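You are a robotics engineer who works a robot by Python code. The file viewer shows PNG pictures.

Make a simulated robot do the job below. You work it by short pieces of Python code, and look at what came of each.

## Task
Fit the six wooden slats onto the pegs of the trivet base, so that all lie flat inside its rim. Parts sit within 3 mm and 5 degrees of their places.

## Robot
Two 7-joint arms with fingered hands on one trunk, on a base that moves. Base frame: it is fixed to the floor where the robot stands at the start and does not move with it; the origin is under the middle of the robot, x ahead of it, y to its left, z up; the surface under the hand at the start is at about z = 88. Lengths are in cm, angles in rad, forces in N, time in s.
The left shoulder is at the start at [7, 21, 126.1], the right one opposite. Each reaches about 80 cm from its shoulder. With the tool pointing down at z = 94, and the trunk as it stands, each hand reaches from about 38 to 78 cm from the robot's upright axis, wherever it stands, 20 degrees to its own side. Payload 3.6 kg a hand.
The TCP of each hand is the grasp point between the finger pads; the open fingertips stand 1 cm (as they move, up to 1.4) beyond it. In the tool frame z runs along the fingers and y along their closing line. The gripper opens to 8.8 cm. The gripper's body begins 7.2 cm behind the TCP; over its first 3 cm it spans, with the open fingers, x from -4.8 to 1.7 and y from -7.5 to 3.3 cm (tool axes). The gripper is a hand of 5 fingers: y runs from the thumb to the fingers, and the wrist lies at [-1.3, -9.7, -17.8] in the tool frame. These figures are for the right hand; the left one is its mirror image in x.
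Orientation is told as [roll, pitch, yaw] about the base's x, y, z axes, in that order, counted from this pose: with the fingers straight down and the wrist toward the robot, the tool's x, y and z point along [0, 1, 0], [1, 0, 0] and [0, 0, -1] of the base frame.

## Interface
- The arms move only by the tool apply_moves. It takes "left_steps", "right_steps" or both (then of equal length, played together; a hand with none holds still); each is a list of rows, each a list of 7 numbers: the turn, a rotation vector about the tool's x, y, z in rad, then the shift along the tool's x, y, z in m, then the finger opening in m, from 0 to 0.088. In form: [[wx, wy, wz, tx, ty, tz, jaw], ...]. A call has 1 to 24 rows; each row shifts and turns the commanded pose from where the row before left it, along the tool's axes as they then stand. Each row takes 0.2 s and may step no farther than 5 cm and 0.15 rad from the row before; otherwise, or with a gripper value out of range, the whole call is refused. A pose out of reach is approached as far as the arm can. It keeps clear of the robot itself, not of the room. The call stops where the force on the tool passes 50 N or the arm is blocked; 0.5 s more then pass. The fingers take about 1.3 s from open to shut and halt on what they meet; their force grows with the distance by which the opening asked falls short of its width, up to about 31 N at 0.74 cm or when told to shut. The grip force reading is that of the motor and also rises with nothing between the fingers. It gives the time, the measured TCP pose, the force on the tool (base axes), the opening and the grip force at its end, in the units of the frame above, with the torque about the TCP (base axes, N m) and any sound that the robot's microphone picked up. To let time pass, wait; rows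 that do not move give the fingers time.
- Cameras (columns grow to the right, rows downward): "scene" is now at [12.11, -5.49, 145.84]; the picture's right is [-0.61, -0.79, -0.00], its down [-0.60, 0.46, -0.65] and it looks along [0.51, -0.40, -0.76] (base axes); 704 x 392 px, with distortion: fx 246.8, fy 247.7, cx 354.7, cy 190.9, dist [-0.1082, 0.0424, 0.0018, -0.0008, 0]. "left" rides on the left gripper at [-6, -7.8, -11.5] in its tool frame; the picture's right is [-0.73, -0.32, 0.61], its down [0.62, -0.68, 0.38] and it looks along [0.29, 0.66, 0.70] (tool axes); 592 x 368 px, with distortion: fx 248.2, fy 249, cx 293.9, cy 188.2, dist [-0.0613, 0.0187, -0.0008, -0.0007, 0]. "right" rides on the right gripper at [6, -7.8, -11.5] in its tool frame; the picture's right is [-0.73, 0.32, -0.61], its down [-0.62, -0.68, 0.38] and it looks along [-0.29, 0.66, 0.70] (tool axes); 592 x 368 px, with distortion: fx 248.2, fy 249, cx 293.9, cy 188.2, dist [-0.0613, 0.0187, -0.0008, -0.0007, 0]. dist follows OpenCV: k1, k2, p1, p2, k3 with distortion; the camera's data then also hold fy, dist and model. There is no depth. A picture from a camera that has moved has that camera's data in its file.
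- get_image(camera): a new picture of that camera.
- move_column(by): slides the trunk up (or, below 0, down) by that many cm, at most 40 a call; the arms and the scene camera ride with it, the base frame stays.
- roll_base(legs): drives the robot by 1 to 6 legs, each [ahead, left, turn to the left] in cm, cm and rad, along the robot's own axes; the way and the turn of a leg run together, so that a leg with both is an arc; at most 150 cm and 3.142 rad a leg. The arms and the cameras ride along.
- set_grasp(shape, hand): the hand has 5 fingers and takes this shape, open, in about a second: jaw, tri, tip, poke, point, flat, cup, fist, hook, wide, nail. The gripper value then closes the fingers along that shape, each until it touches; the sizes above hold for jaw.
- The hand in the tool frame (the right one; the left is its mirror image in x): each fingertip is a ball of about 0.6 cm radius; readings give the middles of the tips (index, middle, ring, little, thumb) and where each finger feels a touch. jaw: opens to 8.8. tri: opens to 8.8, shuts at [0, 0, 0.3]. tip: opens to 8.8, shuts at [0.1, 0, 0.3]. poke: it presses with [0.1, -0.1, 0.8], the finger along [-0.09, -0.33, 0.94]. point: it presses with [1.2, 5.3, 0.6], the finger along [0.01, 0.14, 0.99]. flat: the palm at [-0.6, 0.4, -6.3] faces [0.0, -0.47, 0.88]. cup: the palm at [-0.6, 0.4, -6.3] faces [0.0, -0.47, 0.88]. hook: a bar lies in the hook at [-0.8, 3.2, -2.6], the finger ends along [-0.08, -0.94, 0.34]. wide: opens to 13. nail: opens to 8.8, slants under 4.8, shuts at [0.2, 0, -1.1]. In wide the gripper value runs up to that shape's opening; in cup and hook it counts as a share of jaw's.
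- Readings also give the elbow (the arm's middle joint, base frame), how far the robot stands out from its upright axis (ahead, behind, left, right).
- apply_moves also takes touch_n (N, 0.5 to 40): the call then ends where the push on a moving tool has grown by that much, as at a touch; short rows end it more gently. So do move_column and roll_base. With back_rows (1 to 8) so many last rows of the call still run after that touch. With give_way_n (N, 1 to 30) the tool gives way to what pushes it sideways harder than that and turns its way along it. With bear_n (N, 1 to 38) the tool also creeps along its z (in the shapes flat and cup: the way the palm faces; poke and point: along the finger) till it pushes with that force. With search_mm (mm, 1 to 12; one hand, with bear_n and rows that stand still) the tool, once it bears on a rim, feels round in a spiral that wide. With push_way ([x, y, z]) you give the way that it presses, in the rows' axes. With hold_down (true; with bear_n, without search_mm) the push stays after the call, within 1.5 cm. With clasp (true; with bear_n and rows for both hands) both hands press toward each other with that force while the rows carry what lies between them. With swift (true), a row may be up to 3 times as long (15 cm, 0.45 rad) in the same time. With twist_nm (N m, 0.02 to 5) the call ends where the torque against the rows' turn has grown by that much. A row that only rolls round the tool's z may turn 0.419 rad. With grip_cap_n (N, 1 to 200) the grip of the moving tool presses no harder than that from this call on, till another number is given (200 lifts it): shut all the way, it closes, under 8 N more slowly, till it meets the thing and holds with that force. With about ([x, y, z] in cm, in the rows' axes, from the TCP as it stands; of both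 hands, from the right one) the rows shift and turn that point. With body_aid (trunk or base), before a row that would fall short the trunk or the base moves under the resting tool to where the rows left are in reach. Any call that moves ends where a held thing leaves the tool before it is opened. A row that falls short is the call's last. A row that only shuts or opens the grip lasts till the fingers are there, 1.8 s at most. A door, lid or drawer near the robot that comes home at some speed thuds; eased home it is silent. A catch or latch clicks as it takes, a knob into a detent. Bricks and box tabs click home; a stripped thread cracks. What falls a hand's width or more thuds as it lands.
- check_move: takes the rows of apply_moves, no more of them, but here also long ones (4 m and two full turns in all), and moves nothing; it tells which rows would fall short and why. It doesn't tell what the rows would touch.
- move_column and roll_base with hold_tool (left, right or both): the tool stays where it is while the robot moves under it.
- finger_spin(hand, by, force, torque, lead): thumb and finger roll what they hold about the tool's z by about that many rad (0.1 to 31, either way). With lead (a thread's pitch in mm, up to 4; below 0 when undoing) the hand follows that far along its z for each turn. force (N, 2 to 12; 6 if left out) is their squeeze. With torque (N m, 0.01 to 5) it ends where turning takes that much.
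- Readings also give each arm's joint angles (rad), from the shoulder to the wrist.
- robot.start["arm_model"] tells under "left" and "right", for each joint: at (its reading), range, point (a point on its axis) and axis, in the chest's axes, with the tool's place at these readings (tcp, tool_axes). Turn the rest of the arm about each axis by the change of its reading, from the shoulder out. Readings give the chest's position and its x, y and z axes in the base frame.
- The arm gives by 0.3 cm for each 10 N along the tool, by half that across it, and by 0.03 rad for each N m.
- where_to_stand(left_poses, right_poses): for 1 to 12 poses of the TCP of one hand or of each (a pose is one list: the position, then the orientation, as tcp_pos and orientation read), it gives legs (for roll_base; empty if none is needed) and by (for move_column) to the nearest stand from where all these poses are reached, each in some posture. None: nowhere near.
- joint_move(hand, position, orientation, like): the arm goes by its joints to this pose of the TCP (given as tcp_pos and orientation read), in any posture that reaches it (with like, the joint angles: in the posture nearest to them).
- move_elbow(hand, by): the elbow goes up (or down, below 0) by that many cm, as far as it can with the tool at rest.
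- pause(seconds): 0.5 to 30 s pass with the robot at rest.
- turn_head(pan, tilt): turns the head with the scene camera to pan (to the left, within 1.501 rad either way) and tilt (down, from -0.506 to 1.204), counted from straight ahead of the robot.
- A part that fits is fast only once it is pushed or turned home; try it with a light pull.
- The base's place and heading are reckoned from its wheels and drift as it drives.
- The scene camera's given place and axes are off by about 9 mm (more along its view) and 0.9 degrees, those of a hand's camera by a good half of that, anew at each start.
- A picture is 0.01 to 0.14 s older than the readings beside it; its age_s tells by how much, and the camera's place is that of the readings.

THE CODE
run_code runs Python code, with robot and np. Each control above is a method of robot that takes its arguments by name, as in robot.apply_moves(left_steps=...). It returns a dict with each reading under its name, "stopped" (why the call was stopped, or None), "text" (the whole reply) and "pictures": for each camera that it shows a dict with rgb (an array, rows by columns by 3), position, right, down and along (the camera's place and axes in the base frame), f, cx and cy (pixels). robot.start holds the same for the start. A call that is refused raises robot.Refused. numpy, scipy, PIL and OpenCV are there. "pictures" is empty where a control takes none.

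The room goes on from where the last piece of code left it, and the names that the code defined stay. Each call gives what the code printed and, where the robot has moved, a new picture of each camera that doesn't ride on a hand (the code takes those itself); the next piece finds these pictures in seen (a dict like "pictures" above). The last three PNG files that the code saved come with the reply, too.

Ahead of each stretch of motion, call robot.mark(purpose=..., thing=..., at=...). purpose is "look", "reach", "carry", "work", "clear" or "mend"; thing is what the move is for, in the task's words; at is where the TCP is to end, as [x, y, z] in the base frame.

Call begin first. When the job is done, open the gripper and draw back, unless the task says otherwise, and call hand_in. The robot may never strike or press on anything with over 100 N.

Request:
begin()

```text
The code runs in /workdir/runs/start0.
time: 0.0
left_tcp_pos: [56.62, -4.69, 114.53]
left_orientation: [0.002, 0.001, 0.0]
left_force: [0.6, 0.3, -0.7]
left_torque: [0.0, 0.01, 0.03]
left_gripper_width: 8.75
left_grasp_force: 0.1
left_shape: jaw
left_fingertips: [[-0.44, 4.85, 0.15], [0.87, 5.01, 0.27], [2.32, 5.01, 0.07], [3.64, 4.84, -1.62], [0.06, -5.0, 0.08]]
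left_joint angles: [1.782, 0.204, -1.639, 1.541, 1.143, -1.412, 1.388]
left_elbow: [37.17, 24.36, 132.34]
right_tcp_pos: [34.6, -45.02, 118.59]
right_orientation: [0.002, -0.001, 0.002]
right_force: [0.5, -0.8, 0.5]
right_torque: [-0.05, 0.0, -0.01]
right_gripper_width: 8.8
right_grasp_force: 0.1
right_shape: jaw
right_fingertips: [[0.47, 4.85, 0.2], [-0.97, 5.01, 0.3], [-2.28, 5.02, 0.0], [-3.54, 4.85, -1.61], [-0.01, -5.02, 0.07]]
right_joint angles: [-1.159, 1.197, 1.656, 2.196, 1.562, -1.414, 0.255]
right_elbow: [-1.03, -50.72, 122.86]
trunk travel left (down, up): [-79.7, 14.3]
robot x, y, heading: [0.13, 0.15, -0.001]
stands out: [63.1, 26.7, 30.1, 56.7]
chest position: [0.24, -0.2, 126.26]
chest axes: [[1.0, 0.0, -0.0021], [0.0, 1.0, 0.0017], [0.0021, -0.0017, 1.0]]
head pan, tilt: [-0.656, 0.862]
at 0 s; pictures: scene
```

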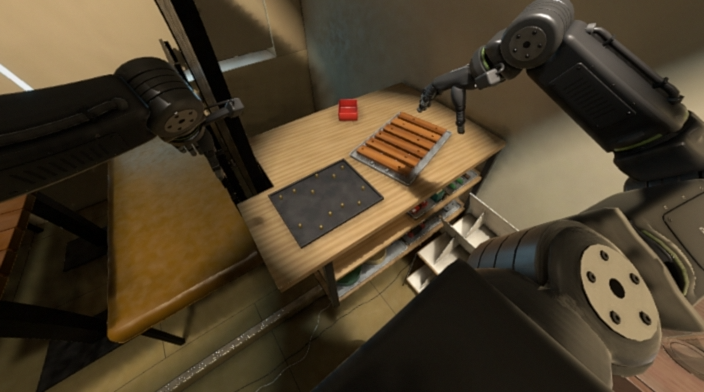

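```python
from PIL import Image
import cv2, pickle
print(robot.start.keys())
print(robot.start['arm_model'])
def save(name, rgb, box=None, s=1):
    im = Image.fromarray(rgb)
    if box: im = im.crop(box)
    if s!=1: im = im.resize((int(im.width*s), int(im.height*s)), Image.BICUBIC)
    im.save(name)
r = robot.get_image(camera='scene')
P = r['pictures']['scene']
print({k:v for k,v in P.items() if k!='rgb'})
save('a.png', P['rgb'], (230,70,520,300), 4)
L = robot.get_image(camera='left')['pictures']['left']
R = robot.get_image(camera='right')['pictures']['right']
save('l.png', L['rgb'], None, 2); save('r.png', R['rgb'], None, 2)
print({k:v for k,v in L.items() if k!='rgb'})
print({k:v for k,v in R.items() if k!='rgb'})
```

```text
dict_keys(['stopped', 'text', 'time', 'left_tcp_pos', 'left_orientation', 'left_force', 'left_torque', 'left_gripper_width', 'left_grasp_force', 'left_shape', 'left_fingertips', 'left_joint angles', 'left_elbow', 'right_tcp_pos', 'right_orientation', 'right_force', 'right_torque', 'right_gripper_width', 'right_grasp_force', 'right_shape', 'right_fingertips', 'right_joint angles', 'right_elbow', 'trunk travel left (down, up)', 'robot x, y, heading', 'stands out', 'chest position', 'chest axes', 'head pan, tilt', 'pictures', 'arm_model'])
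{'left': {'at': [1.78128, 0.20368, -1.63817, 1.54147, 1.14389, -1.4118, 1.38789], 'range': [[-1.15192, 2.96706], [-0.40143, 2.56563], [-2.56563, 2.56563], [0.03491, 2.51327], [-2.86234, 2.86234], [-1.41372, 1.41372], [-3.00197, 3.00197]], 'point': [[6.74, 14.45, 0.0], [6.74, 21.24, -0.01], [15.55, 23.11, 1.89], [36.72, 24.62, 6.26], [41.72, 16.24, 6.72], [46.46, -2.98, 6.41], [49.78, -2.99, 2.02]], 'axis': [[0.0, -1.0, 0.0017], [-0.211, 0.0017, 0.9775], [-0.9573, -0.2026, -0.2063], [0.1972, 0.0642, -0.9783], [-0.2395, 0.9708, 0.0155], [-0.7837, -0.1839, -0.5933], [-0.6038, 0.0014, 0.7971]], 'slides': [False, False, False, False, False, False, False], 'tcp': [56.19, -4.28, -11.35], 'tool_axes': [[-0.0007, 1.0, -0.0023], [1.0, 0.0007, 0.0025], [0.0025, -0.0023, -1.0]]}, 'right': {'at': [-1.15855, 1.19764, 1.65702, 2.19545, 1.56242, -1.41284, 0.25499], 'range': [[-1.15192, 2.96706], [-0.40143, 2.56563], [-2.56563, 2.56563], [0.03491, 2.51327], [-2.86234, 2.86234], [-1.41372, 1.41372], [-3.00197, 3.00197]], 'point': [[6.74, -14.02, 0.05], [6.74, -20.81, 0.06], [3.67, -29.39, -1.27], [-1.13, -50.44, -3.07], [7.45, -50.92, 1.57], [24.4, -45.95, 10.53], [27.72, -45.96, 6.15]], 'axis': [[0.0, -1.0, 0.0017], [-0.4026, 0.0016, 0.9154], [-0.3337, -0.9314, -0.1452], [-0.4744, 0.0329, 0.8797], [0.8559, 0.2508, 0.4522], [0.2018, -0.9672, 0.1545], [0.6048, -0.001, -0.7964]], 'slides': [False, False, False, False, False, False, False], 'tcp': [34.15, -44.72, -7.22], 'tool_axes': [[-0.001, 1.0, -0.002], [1.0, 0.001, 0.0038], [0.0038, -0.002, -1.0]]}}
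{'position': array([ 12.11,  -5.49, 145.84]), 'right': array([-6.100e-01, -7.924e-01, -1.000e-04]), 'down': array([-0.6031,  0.4643, -0.6486]), 'along': array([ 0.514 , -0.3956, -0.7611]), 'f': 246.8, 'cx': 354.7, 'cy': 190.9, 'fy': 247.7, 'dist': array([-0.1082,  0.0424,  0.0018, -0.0008,  0.    ]), 'model': 'radial', 'age_s': 0.021}
{'position': array([ 48.89, -10.56, 125.95]), 'right': array([-0.3236, -0.7267, -0.606 ]), 'down': array([-0.6831,  0.6226, -0.3819]), 'along': array([ 0.6548,  0.2903, -0.6978]), 'f': 248.2, 'cx': 293.9, 'cy': 188.2, 'fy': 249.0, 'dist': array([-0.0613,  0.0187, -0.0008, -0.0007,  0.    ]), 'model': 'radial', 'age_s': 0.024}
{'position': array([ 26.84, -39.12, 130.08]), 'right': array([ 0.3245, -0.7269,  0.6052]), 'down': array([-0.6814, -0.6233, -0.3836]), 'along': array([ 0.6561, -0.2879, -0.6976]), 'f': 248.2, 'cx': 293.9, 'cy': 188.2, 'fy': 249.0, 'dist': array([-0.0613,  0.0187, -0.0008, -0.0007,  0.    ]), 'model': 'radial', 'age_s': 0.038}
at 0 s; pictures: a.png, l.png, r.png
```

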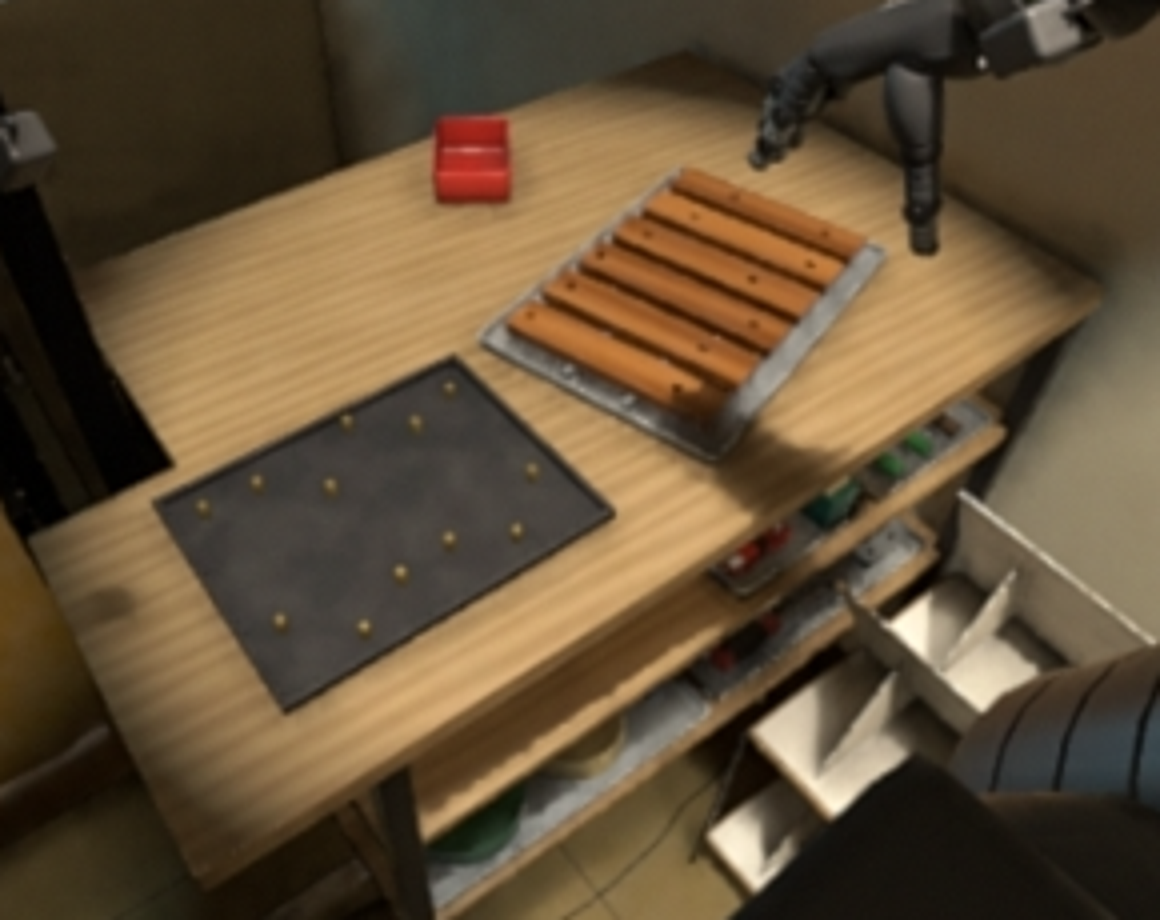

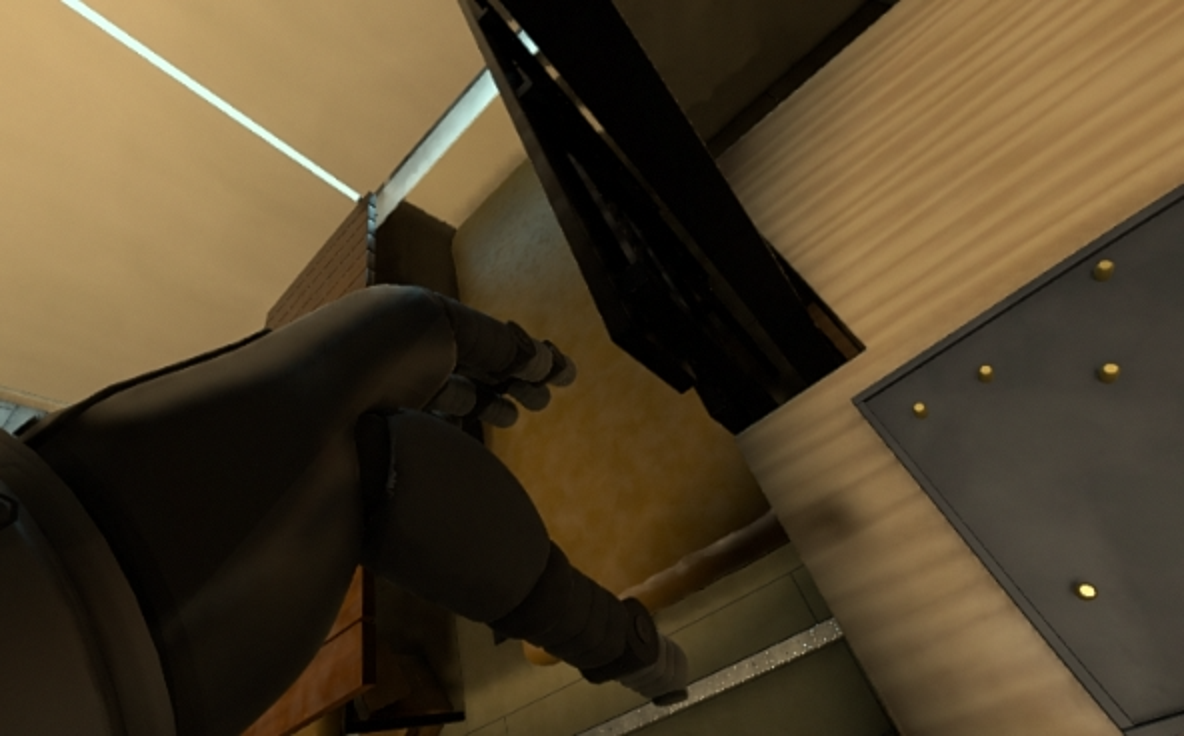

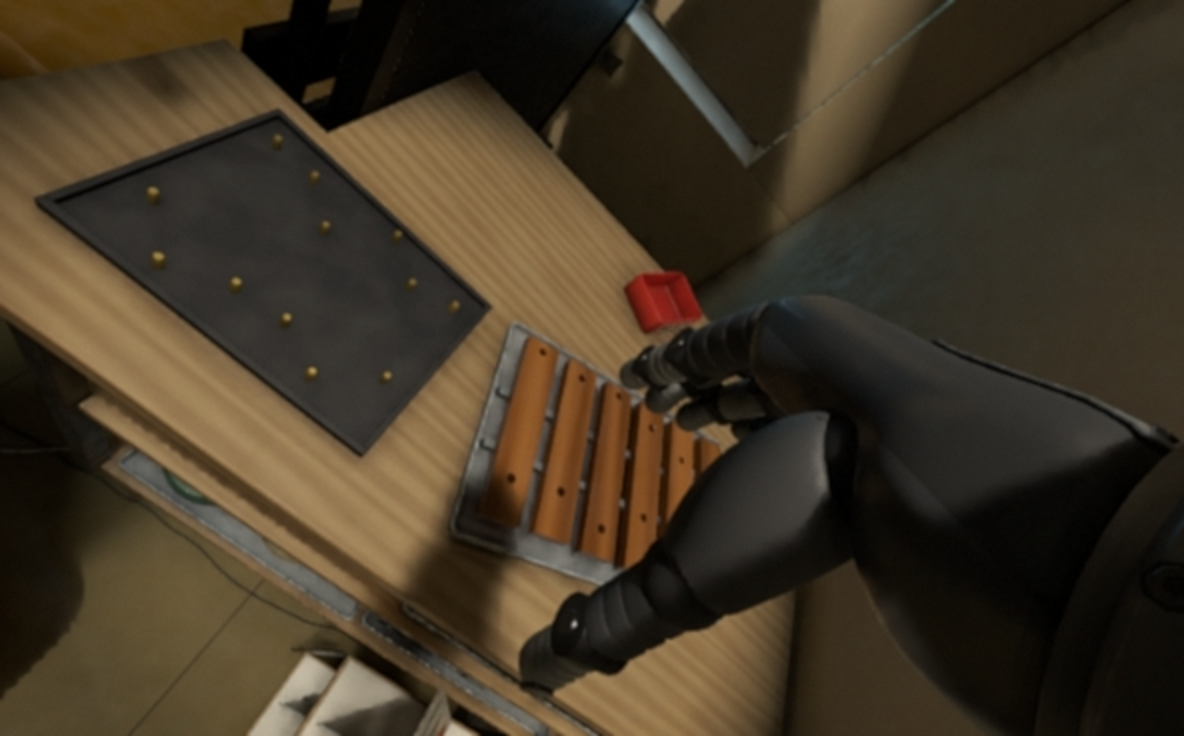

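```python
from scipy.spatial.transform import Rotation as Rot
from scipy.optimize import least_squares
def camK(P): return np.array([[P['f'],0,P['cx']],[0,P['fy'],P['cy']],[0,0,1.]])
def camR(P):
    M=np.array([P['right'],P['down'],P['along']],float)
    U,_,Vt=np.linalg.svd(M); return U@Vt
def proj(P,X):
    X=np.atleast_2d(np.asarray(X,float))
    Xc=(X-np.asarray(P['position']))@camR(P).T
    x=Xc[:,0]/Xc[:,2]; y=Xc[:,1]/Xc[:,2]
    k1,k2,p1,p2,k3=P['dist']; r2=x*x+y*y
    d=1+k1*r2+k2*r2*r2+k3*r2**3
    xd=x*d+2*p1*x*y+p2*(r2+2*x*x); yd=y*d+p1*(r2+2*y*y)+2*p2*x*y
    return np.stack([P['f']*xd+P['cx'],P['fy']*yd+P['cy']],1)
def ray(P,uv):
    uv=np.atleast_2d(np.asarray(uv,float))
    n=cv2.undistortPointsIter(uv.reshape(-1,1,2),camK(P),np.asarray(P['dist'],float),None,None,(cv2.TERM_CRITERIA_COUNT|cv2.TERM_CRITERIA_EPS,50,1e-9)).reshape(-1,2)
    d=np.c_[n,np.ones(len(n))]@camR(P)
    return d/np.linalg.norm(d,axis=1,keepdims=True)
def onz(P,uv,z):
    d=ray(P,uv); o=np.asarray(P['position'])
    return o+d*((z-o[2])/d[:,2])[:,None]
def tri(obs):
    A=np.zeros((3,3)); b=np.zeros(3)
    for P,uv in obs:
        d=ray(P,uv)[0]; M=np.eye(3)-np.outer(d,d); A+=M; b+=M@P['position']
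    X=np.linalg.solve(A,b)
    return X,[np.round(proj(P,X)[0]-uv,1) for P,uv in obs]
def ortho(P,z,xr,yr,ppc=20,grid=True):
    # image: up = +x, left = +y
    xs=np.arange(xr[1],xr[0],-1/ppc); ys=np.arange(yr[1],yr[0],-1/ppc)
    XX,YY=np.meshgrid(xs,ys,indexing='ij')
    uv=proj(P,np.c_[XX.ravel(),YY.ravel(),np.full(XX.size,z)]).astype(np.float32)
    im=cv2.remap(P['rgb'],uv[:,0].reshape(XX.shape),uv[:,1].reshape(XX.shape),cv2.INTER_CUBIC)
    im=np.ascontiguousarray(im)
    if grid:
        for x in range(int(np.ceil(xr[0]/5))*5,int(xr[1])+1,5):
            r_=int((xr[1]-x)*ppc); cv2.line(im,(0,r_),(12,r_),(0,255,255),1); cv2.putText(im,str(x),(14,r_+4),0,0.45,(0,255,255),1)
        for y in range(int(np.ceil(yr[0]/5))*5,int(yr[1])+1,5):
            c_=int((yr[1]-y)*ppc); cv2.line(im,(c_,0),(c_,12),(0,255,255),1); cv2.putText(im,str(y),(c_-12,26),0,0.45,(0,255,255),1)
    return im
S0,L0,R0=P,L,R
# corners of base
sc=lambda u,v:(230+(u+.5)/4-.5,70+(v+.5)/4-.5)
h=lambda u,v:((u+.5)/2-.5,(v+.5)/2-.5)
print(tri([(S0,sc(153,502)),(R0,h(279,110)),(L0,h(852,400))]))
print(tri([(S0,sc(455,355)),(R0,h(491,306))]))
print(tri([(S0,sc(615,514)),(R0,h(362,456))]))
print(tri([(S0,sc(286,712)),(R0,h(36,201))]))
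print('pegs')
print(tri([(S0,sc(204,507)),(R0,h(277,141)),(L0,h(920,408))]))
print(tri([(S0,sc(280,621)),(R0,h(153,192)),(L0,h(1087,591))]))
print(tri([(S0,sc(331,485)),(R0,h(325,226)),(L0,h(1109,370))]))
print('holes')
print(tri([(S0,sc(531,315)),(R0,h(543,352))]))
print(tri([(S0,sc(678,389)),(R0,h(511,478))]))
print(tri([(S0,sc(703,347)),(R0,h(561,492))]))
Image.fromarray(ortho(S0,89,(20,80),(-80,5),14)).save('a.png')
Image.fromarray(ortho(R0,89,(20,80),(-80,5),14)).save('b.png')
```

```text
(array([ 65.8744429 , -13.52781347,  88.00225057]), [array([0.7, 0.3]), array([-3.8, -0.3]), array([-1.3, -4.7])])
(array([ 66.4656744 , -42.32701677,  86.52314519]), [array([0.2, 0.4]), array([ 0.4, -0.5])])
(array([ 43.65019963, -41.18965438,  87.16709612]), [array([1.1, 0.9]), array([ 1. , -2.4])])
(array([ 44.43431235, -12.77237639,  88.00607124]), [array([-0.1, -0.1]), array([-0.2,  0.3])])
pegs
(array([ 62.28086631, -16.3621141 ,  88.62476619]), [array([1. , 0.6]), array([-3.3, -0.8]), array([-1.6, -4.7])])
(array([ 49.53782219, -15.76116946,  89.31861844]), [array([0.8, 0.6]), array([-5.4, -1.6]), array([-1.4, -7.7])])
(array([ 57.93883501, -25.08457836,  88.87091174]), [array([1.4, 0.7]), array([-3.4, -1. ]), array([-2.7, -5.9])])
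holes
(array([ 65.34443653, -50.14855559,  87.72421742]), [array([0.4, 0.7]), array([ 0.7, -0.9])])
(array([ 49.63124297, -53.49198047,  88.45578179]), [array([1. , 0.9]), array([ 0.9, -2.1])])
(array([ 52.02573172, -59.12431569,  88.23381187]), [array([1.3, 1.2]), array([ 1.1, -2.8])])
at 0 s; pictures: a.png, b.png
```

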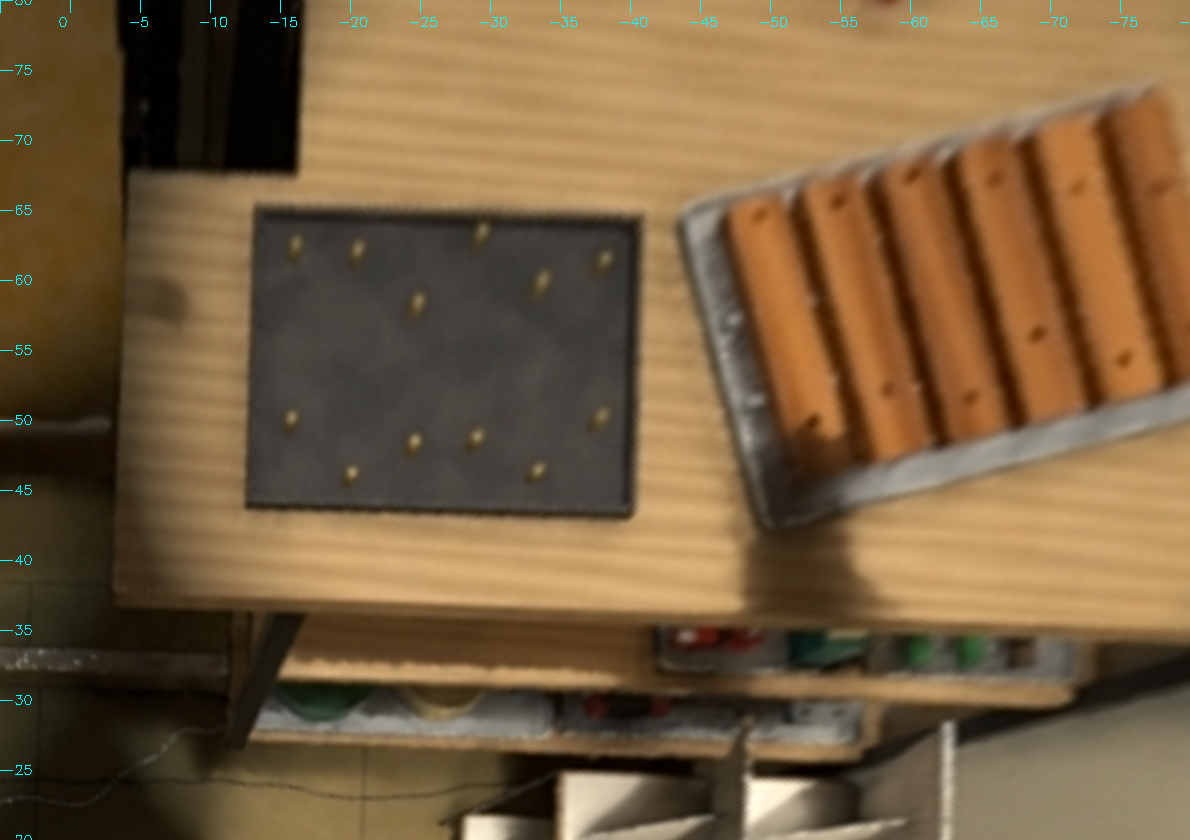

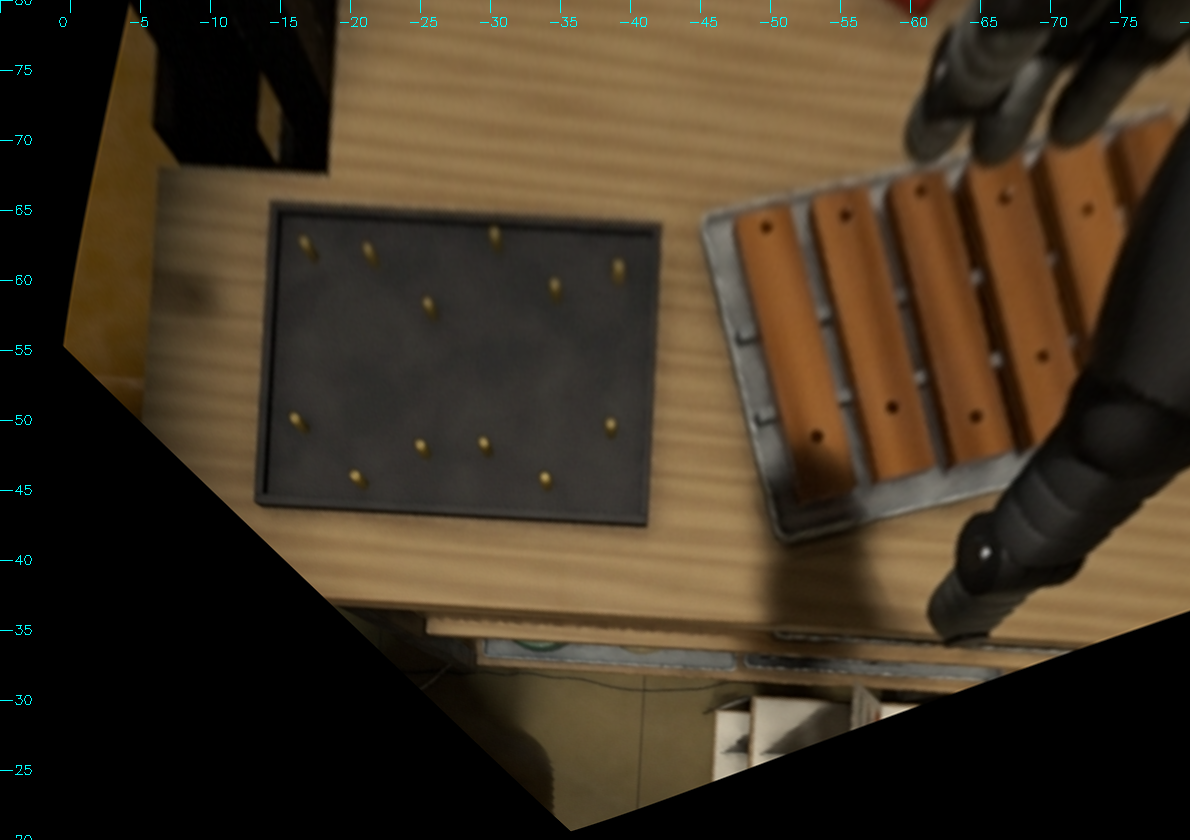

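```python
def grab(cam,n=6):
    Ps=[robot.get_image(camera=cam)['pictures'][cam] for _ in range(n)]
    Q=dict(Ps[-1]); Q['rgb']=np.clip(np.mean([p['rgb'].astype(float) for p in Ps],0)+.5,0,255).astype(np.uint8)
    return Q
S0=grab('scene'); R0=grab('right'); L0=grab('left')
save('a.png', S0['rgb'], (340,100,460,195), 10)
save('b.png', R0['rgb'], (215,150,375,300), 7)
save('c.png', L0['rgb'], (410,80,592,368), 4)
print(robot.get_image(camera='scene')['text'])
```

```text
taken
at 0 s; pictures: a.png, b.png, c.png
```

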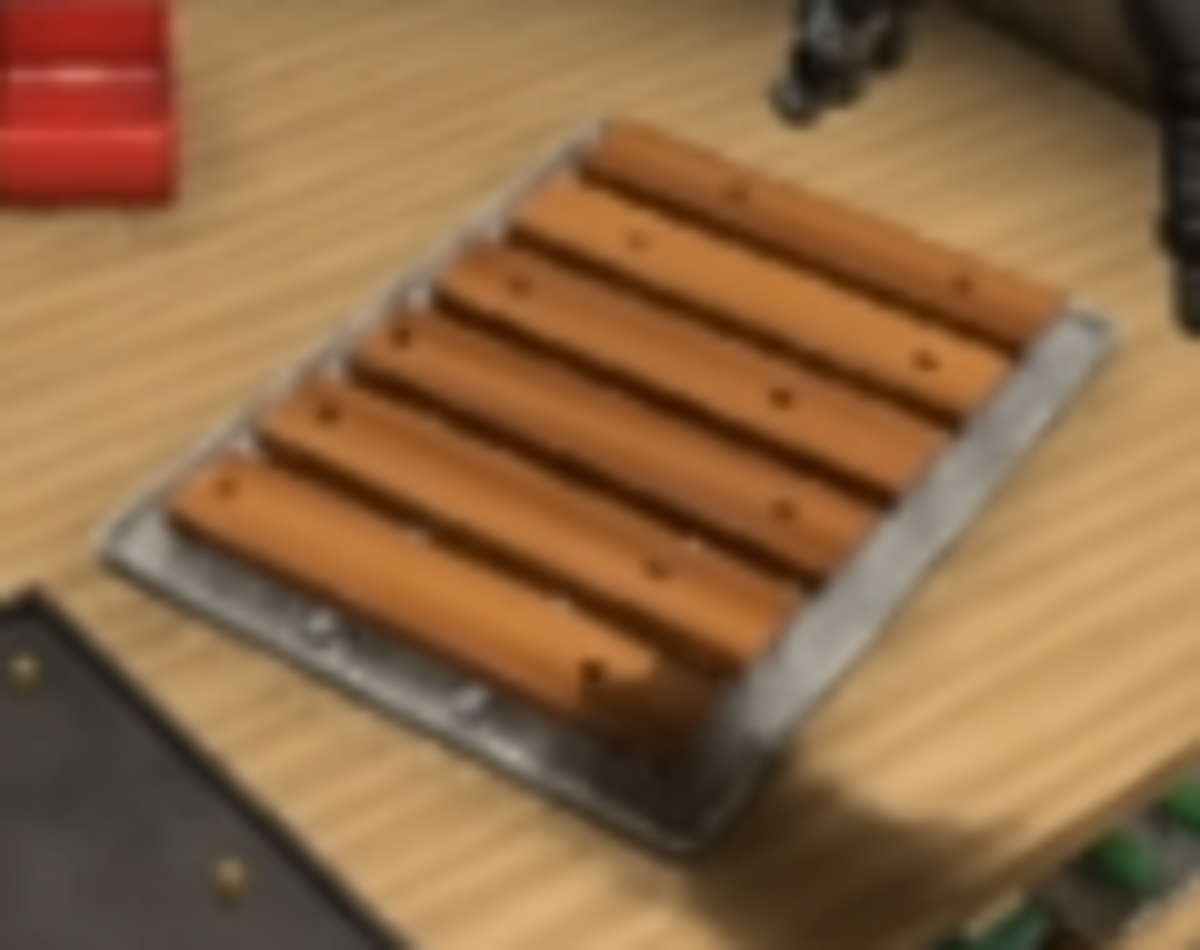

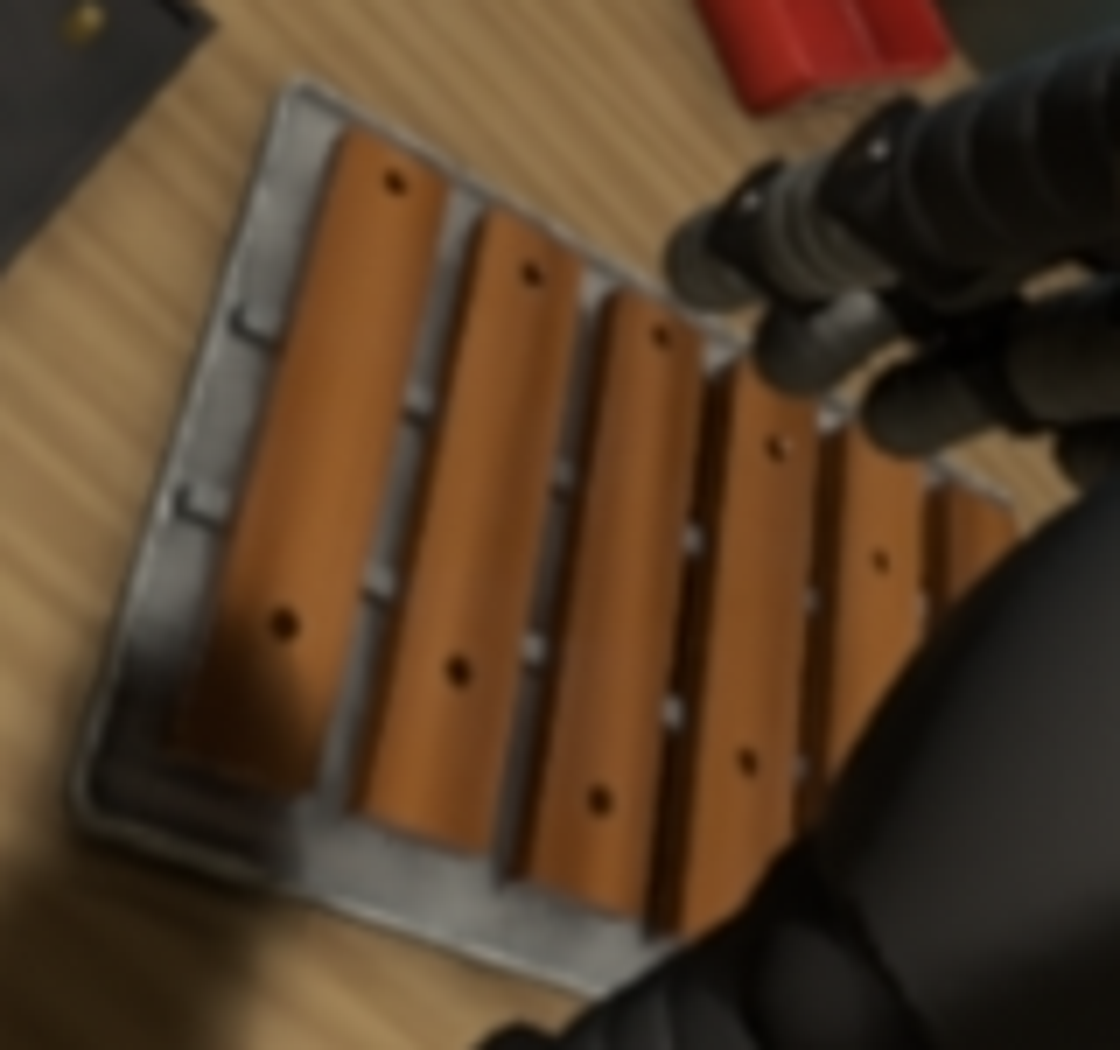

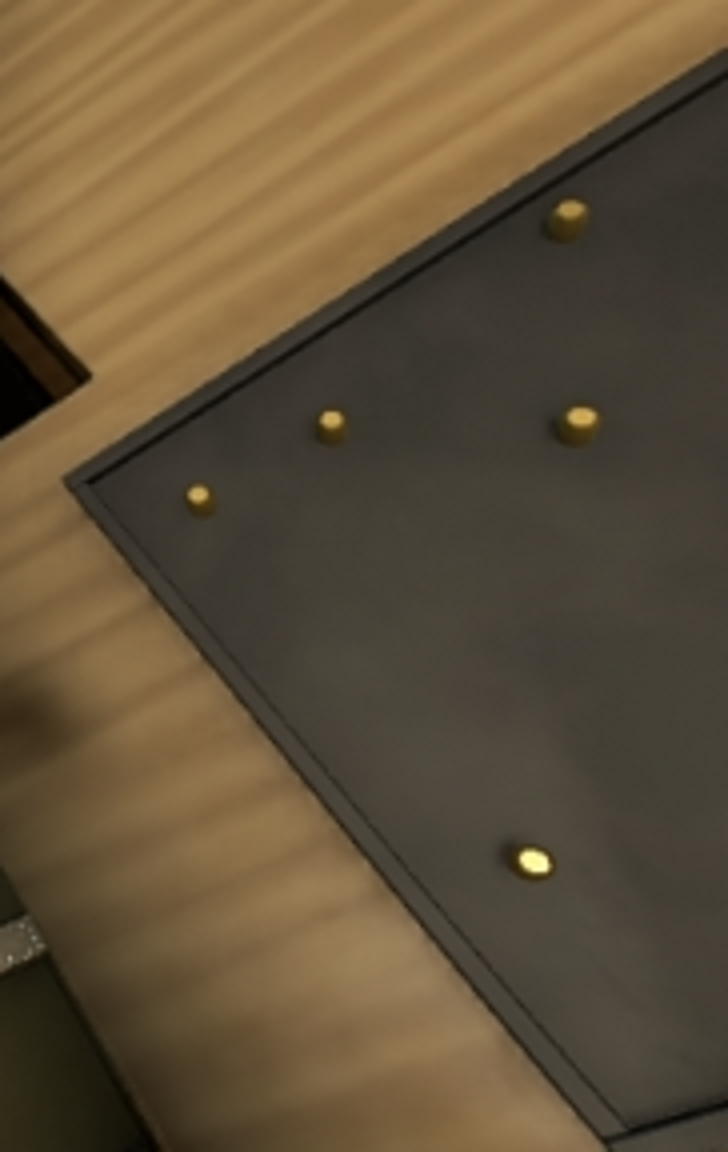

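```python
AM=robot.start['arm_model']
B0=np.array([[0,1,0],[1,0,0],[0,0,-1.]]).T   # columns: tool axes in base at rpy=0
def Rtool(rpy): return Rot.from_euler('xyz',rpy).as_matrix()@B0
def rpy_of(Rm): return Rot.from_matrix(Rm@B0.T).as_euler('xyz')
def rodr(a,t):
    K=np.array([[0,-a[2],a[1]],[a[2],0,-a[0]],[-a[1],a[0],0]])
    return np.eye(3)+np.sin(t)*K+(1-np.cos(t))*K@K
def fk(hand,q,full=False):
    m=AM[hand]; Rm=np.eye(3); t=np.zeros(3); pts=[]; axs=[]
    for i in range(7):
        a=np.array(m['axis'][i]); a/=np.linalg.norm(a); p=np.array(m['point'][i])
        pts.append(Rm@p+t); axs.append(Rm@a)
        Ri=rodr(a,q[i]-m['at'][i]); ti=p-Ri@p
        t=Rm@ti+t; Rm=Rm@Ri
    pos=Rm@np.array(m['tcp'])+t; Rt=Rm@np.array(m['tool_axes']).T
    if full: return pos,Rt,np.array(pts),np.array(axs)
    return pos,Rt
def ik(hand,pos,Rt,q0,iters=80,margin=0.03):
    lo,hi=np.array(AM[hand]['range']).T; lo=lo+margin; hi=hi-margin
    q=np.clip(np.array(q0,float),lo,hi)
    for it in range(iters):
        p,Rm,pts,axs=fk(hand,q,True)
        e=np.r_[(pos-p)/30,Rot.from_matrix(Rt@Rm.T).as_rotvec()]
        if np.linalg.norm(e)<1e-3: return q,0.
        J=np.vstack([np.cross(axs,p-pts).T/30,axs.T])
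        act=np.ones(7,bool)
        for _ in range(3):
            Ja=J*act
            dq=Ja.T@np.linalg.solve(Ja@Ja.T+0.002*np.eye(6),e)
            bad=((q<=lo+1e-9)&(dq<0))|((q>=hi-1e-9)&(dq>0))
            if not bad.any(): break
            act&=~bad
        s=min(1,0.4/(np.abs(dq).max()+1e-9))
        q=np.clip(q+s*dq,lo,hi)
    return q,np.linalg.norm(e)
st=robot.start
for hd in ['left','right']:
    p,Rm=fk(hd,st[hd+'_joint angles']); CA=np.array(st['chest axes']).T
    print(CA@p+st['chest position'], st[hd+'_tcp_pos'], rpy_of(CA@Rm))
import time
t0=time.time()
def yawrange(hand,pos,chest,q0=None):
    pos=np.array(pos,float)-chest
    sg=1 if hand=='right' else -1
    q=np.array(AM[hand]['at']) if q0 is None else q0
    y0=sg*45
    q,e=ik(hand,pos,Rtool([0,0,np.radians(y0)]),q,200)
    if e>0: return None
    out=[]
    for d in (-1,1):
        qq=q.copy(); y=y0
        while abs(y-y0)<300:
            q2,e=ik(hand,pos,Rtool([0,0,np.radians(y+d*8)]),qq,40)
            if e>0: break
            qq=q2; y+=d*8
        out.append(y)
    return out
for cz in (126,140):
    print('chest z',cz)
    for x in (40,47,55,62):
        print(x,[ (y,yawrange('right',[x,y,92],np.array([0,0,cz]))) for y in (15,0,-15,-30,-45,-60)])
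print(time.time()-t0)
```

```text
[ 56.45357466  -4.41388548 114.80437525] [56.62, -4.69, 114.53] [ 0.00033894 -0.00181204  0.00183267]
[ 34.33354106 -44.91336956 118.82698493] [34.6, -45.02, 118.59] [-0.0005485   0.00073361  0.00067267]
chest z 126
40 [(15, None), (0, None), (-15, [45, 69]), (-30, [-51, 101]), (-45, [-139, 77]), (-60, None)]
47 [(15, None), (0, None), (-15, None), (-30, [13, 45]), (-45, None), (-60, None)]
55 [(15, None), (0, None), (-15, None), (-30, None), (-45, None), (-60, None)]
62 [(15, None), (0, None), (-15, None), (-30, None), (-45, None), (-60, None)]
chest z 140
40 [(15, None), (0, None), (-15, None), (-30, None), (-45, [-195, 125]), (-60, None)]
47 [(15, None), (0, None), (-15, None), (-30, None), (-45, None), (-60, None)]
55 [(15, None), (0, None), (-15, None), (-30, None), (-45, None), (-60, None)]
62 [(15, None), (0, None), (-15, None), (-30, None), (-45, None), (-60, None)]
2.3662655353546143
at 0 s; pictures: none, as the robot has not moved
```

```python
rng=np.random.default_rng(0)
def iks(hand,pos,Rt,n=30,iters=60):
    lo,hi=np.array(AM[hand]['range']).T
    sols=[]
    for k in range(n):
        q,e=ik(hand,np.array(pos,float),Rt,rng.uniform(lo,hi),iters)
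        if e==0: sols.append(q)
    return sols
t0=time.time()
for yaw in (0,45,90,135,180,-135,-90,-45):
    s=iks('right',np.array([55,-28,92])-[0,0,126],Rtool([0,0,np.radians(yaw)]))
    print(yaw,len(s)); 
    for q in s[:3]: print('   ',np.round(q,2), np.round(fk('right',q,True)[2][3],0))
print(time.time()-t0)
```

```text
0 12
    [ 1.83 -0.34  2.51  1.76 -0.74 -0.73 -1.99] [ 36. -12.   6.]
    [ 1.85 -0.33  2.53  1.76 -0.74 -0.72 -2.01] [ 36. -13.   6.]
    [ 0.38  0.68 -0.38  1.76 -2.63  1.24 -2.7 ] [ 18. -39. -22.]
45 12
    [ 0.6   0.86 -0.63  1.5  -1.83  1.04  2.62] [ 21. -43. -16.]
    [ 1.79  0.87 -2.49  1.5   2.55 -0.3  -0.96] [ 28. -43.   3.]
    [ 1.75 -0.17  2.41  1.5   1.93  1.15  0.84] [ 37. -17.   3.]
90 18
    [1.68 0.04 2.54 1.04 1.31 1.36 0.62] [ 37. -24.   1.]
    [1.67 0.02 2.49 1.04 1.35 1.38 0.61] [ 37. -23.   1.]
    [ 0.98  0.77 -1.02  1.04 -1.34  1.37  1.65] [ 27. -40. -12.]
135 0
180 0
-135 7
    [ 1.52 -0.37  2.18  0.88  0.57  1.37 -0.99] [ 36. -12.  -3.]
    [ 1.52 -0.37  2.18  0.88  0.57  1.37 -0.99] [ 36. -12.  -3.]
    [ 1.62 -0.27  2.53  0.88  0.22  1.31 -0.85] [ 37. -14.  -1.]
-90 3
    [ 1.73  0.41 -2.45  1.38 -1.65  1.33 -0.59] [ 36. -31.   3.]
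    [ 1.71  0.44 -2.39  1.38 -1.7   1.37 -0.6 ] [ 35. -32.   2.]
    [ 1.7   0.45 -2.37  1.38 -1.71  1.38 -0.6 ] [ 35. -32.   2.]
-45 9
    [ 1.34  0.84 -1.79  1.71  0.7  -1.37  1.89] [ 29. -42.  -6.]
    [ 1.46  0.82 -1.95  1.71  0.76 -1.31  1.96] [ 29. -41.  -3.]
    [ 1.5   0.81 -2.01  1.71  0.78 -1.29  1.98] [ 30. -41.  -3.]
3.0641028881073
at 0 s; pictures: none, as the robot has not moved
```

```python
np.set_printoptions(precision=3,suppress=True,linewidth=160)
for hd in ('right','left'):
    p,Rm,pts,axs=fk(hd,np.zeros(7),True)
    print(hd,p);print(Rm);print(pts);print(axs)
save('a.png', S0['rgb'], (280,150,580,392), 4)
save('b.png', R0['rgb'], (0,150,330,368), 3.5)
```

```text
right [  3.94  -19.693 -79.786]
[[-0.     0.8   -0.6  ]
 [ 1.    -0.001 -0.001]
 [-0.002 -0.6   -0.8  ]]
[[  6.74  -14.02    0.05 ]
 [  6.741 -20.81    0.061]
 [  6.756 -20.832  -9.148]
 [  9.707 -20.87  -30.612]
 [  6.815 -20.883 -39.94 ]
 [  6.864 -20.915 -59.746]
 [  6.871 -20.928 -65.242]]
[[ 0.    -1.     0.002]
 [-1.     0.    -0.002]
 [ 0.002 -0.002 -1.   ]
 [ 0.    -1.     0.002]
 [ 0.002 -0.002 -1.   ]
 [ 0.    -1.     0.002]
 [ 0.002 -0.002 -1.   ]]
left [  3.939  19.837 -79.85 ]
[[ 0.     0.8   -0.6  ]
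 [ 1.    -0.001 -0.001]
 [-0.002 -0.6   -0.8  ]]
[[  6.74   14.45    0.   ]
 [  6.742  21.24   -0.012]
 [  6.762  21.229  -9.216]
 [  9.715  21.195 -30.683]
 [  6.823  21.181 -40.015]
 [  6.862  21.141 -59.813]
 [  6.875  21.127 -65.317]]
[[ 0.    -1.     0.002]
 [ 1.     0.     0.002]
 [-0.002  0.002  1.   ]
 [ 0.    -1.     0.002]
 [-0.002  0.002  1.   ]
 [ 0.    -1.     0.002]
 [-0.002  0.002  1.   ]]
at 0 s; pictures: a.png, b.png
```

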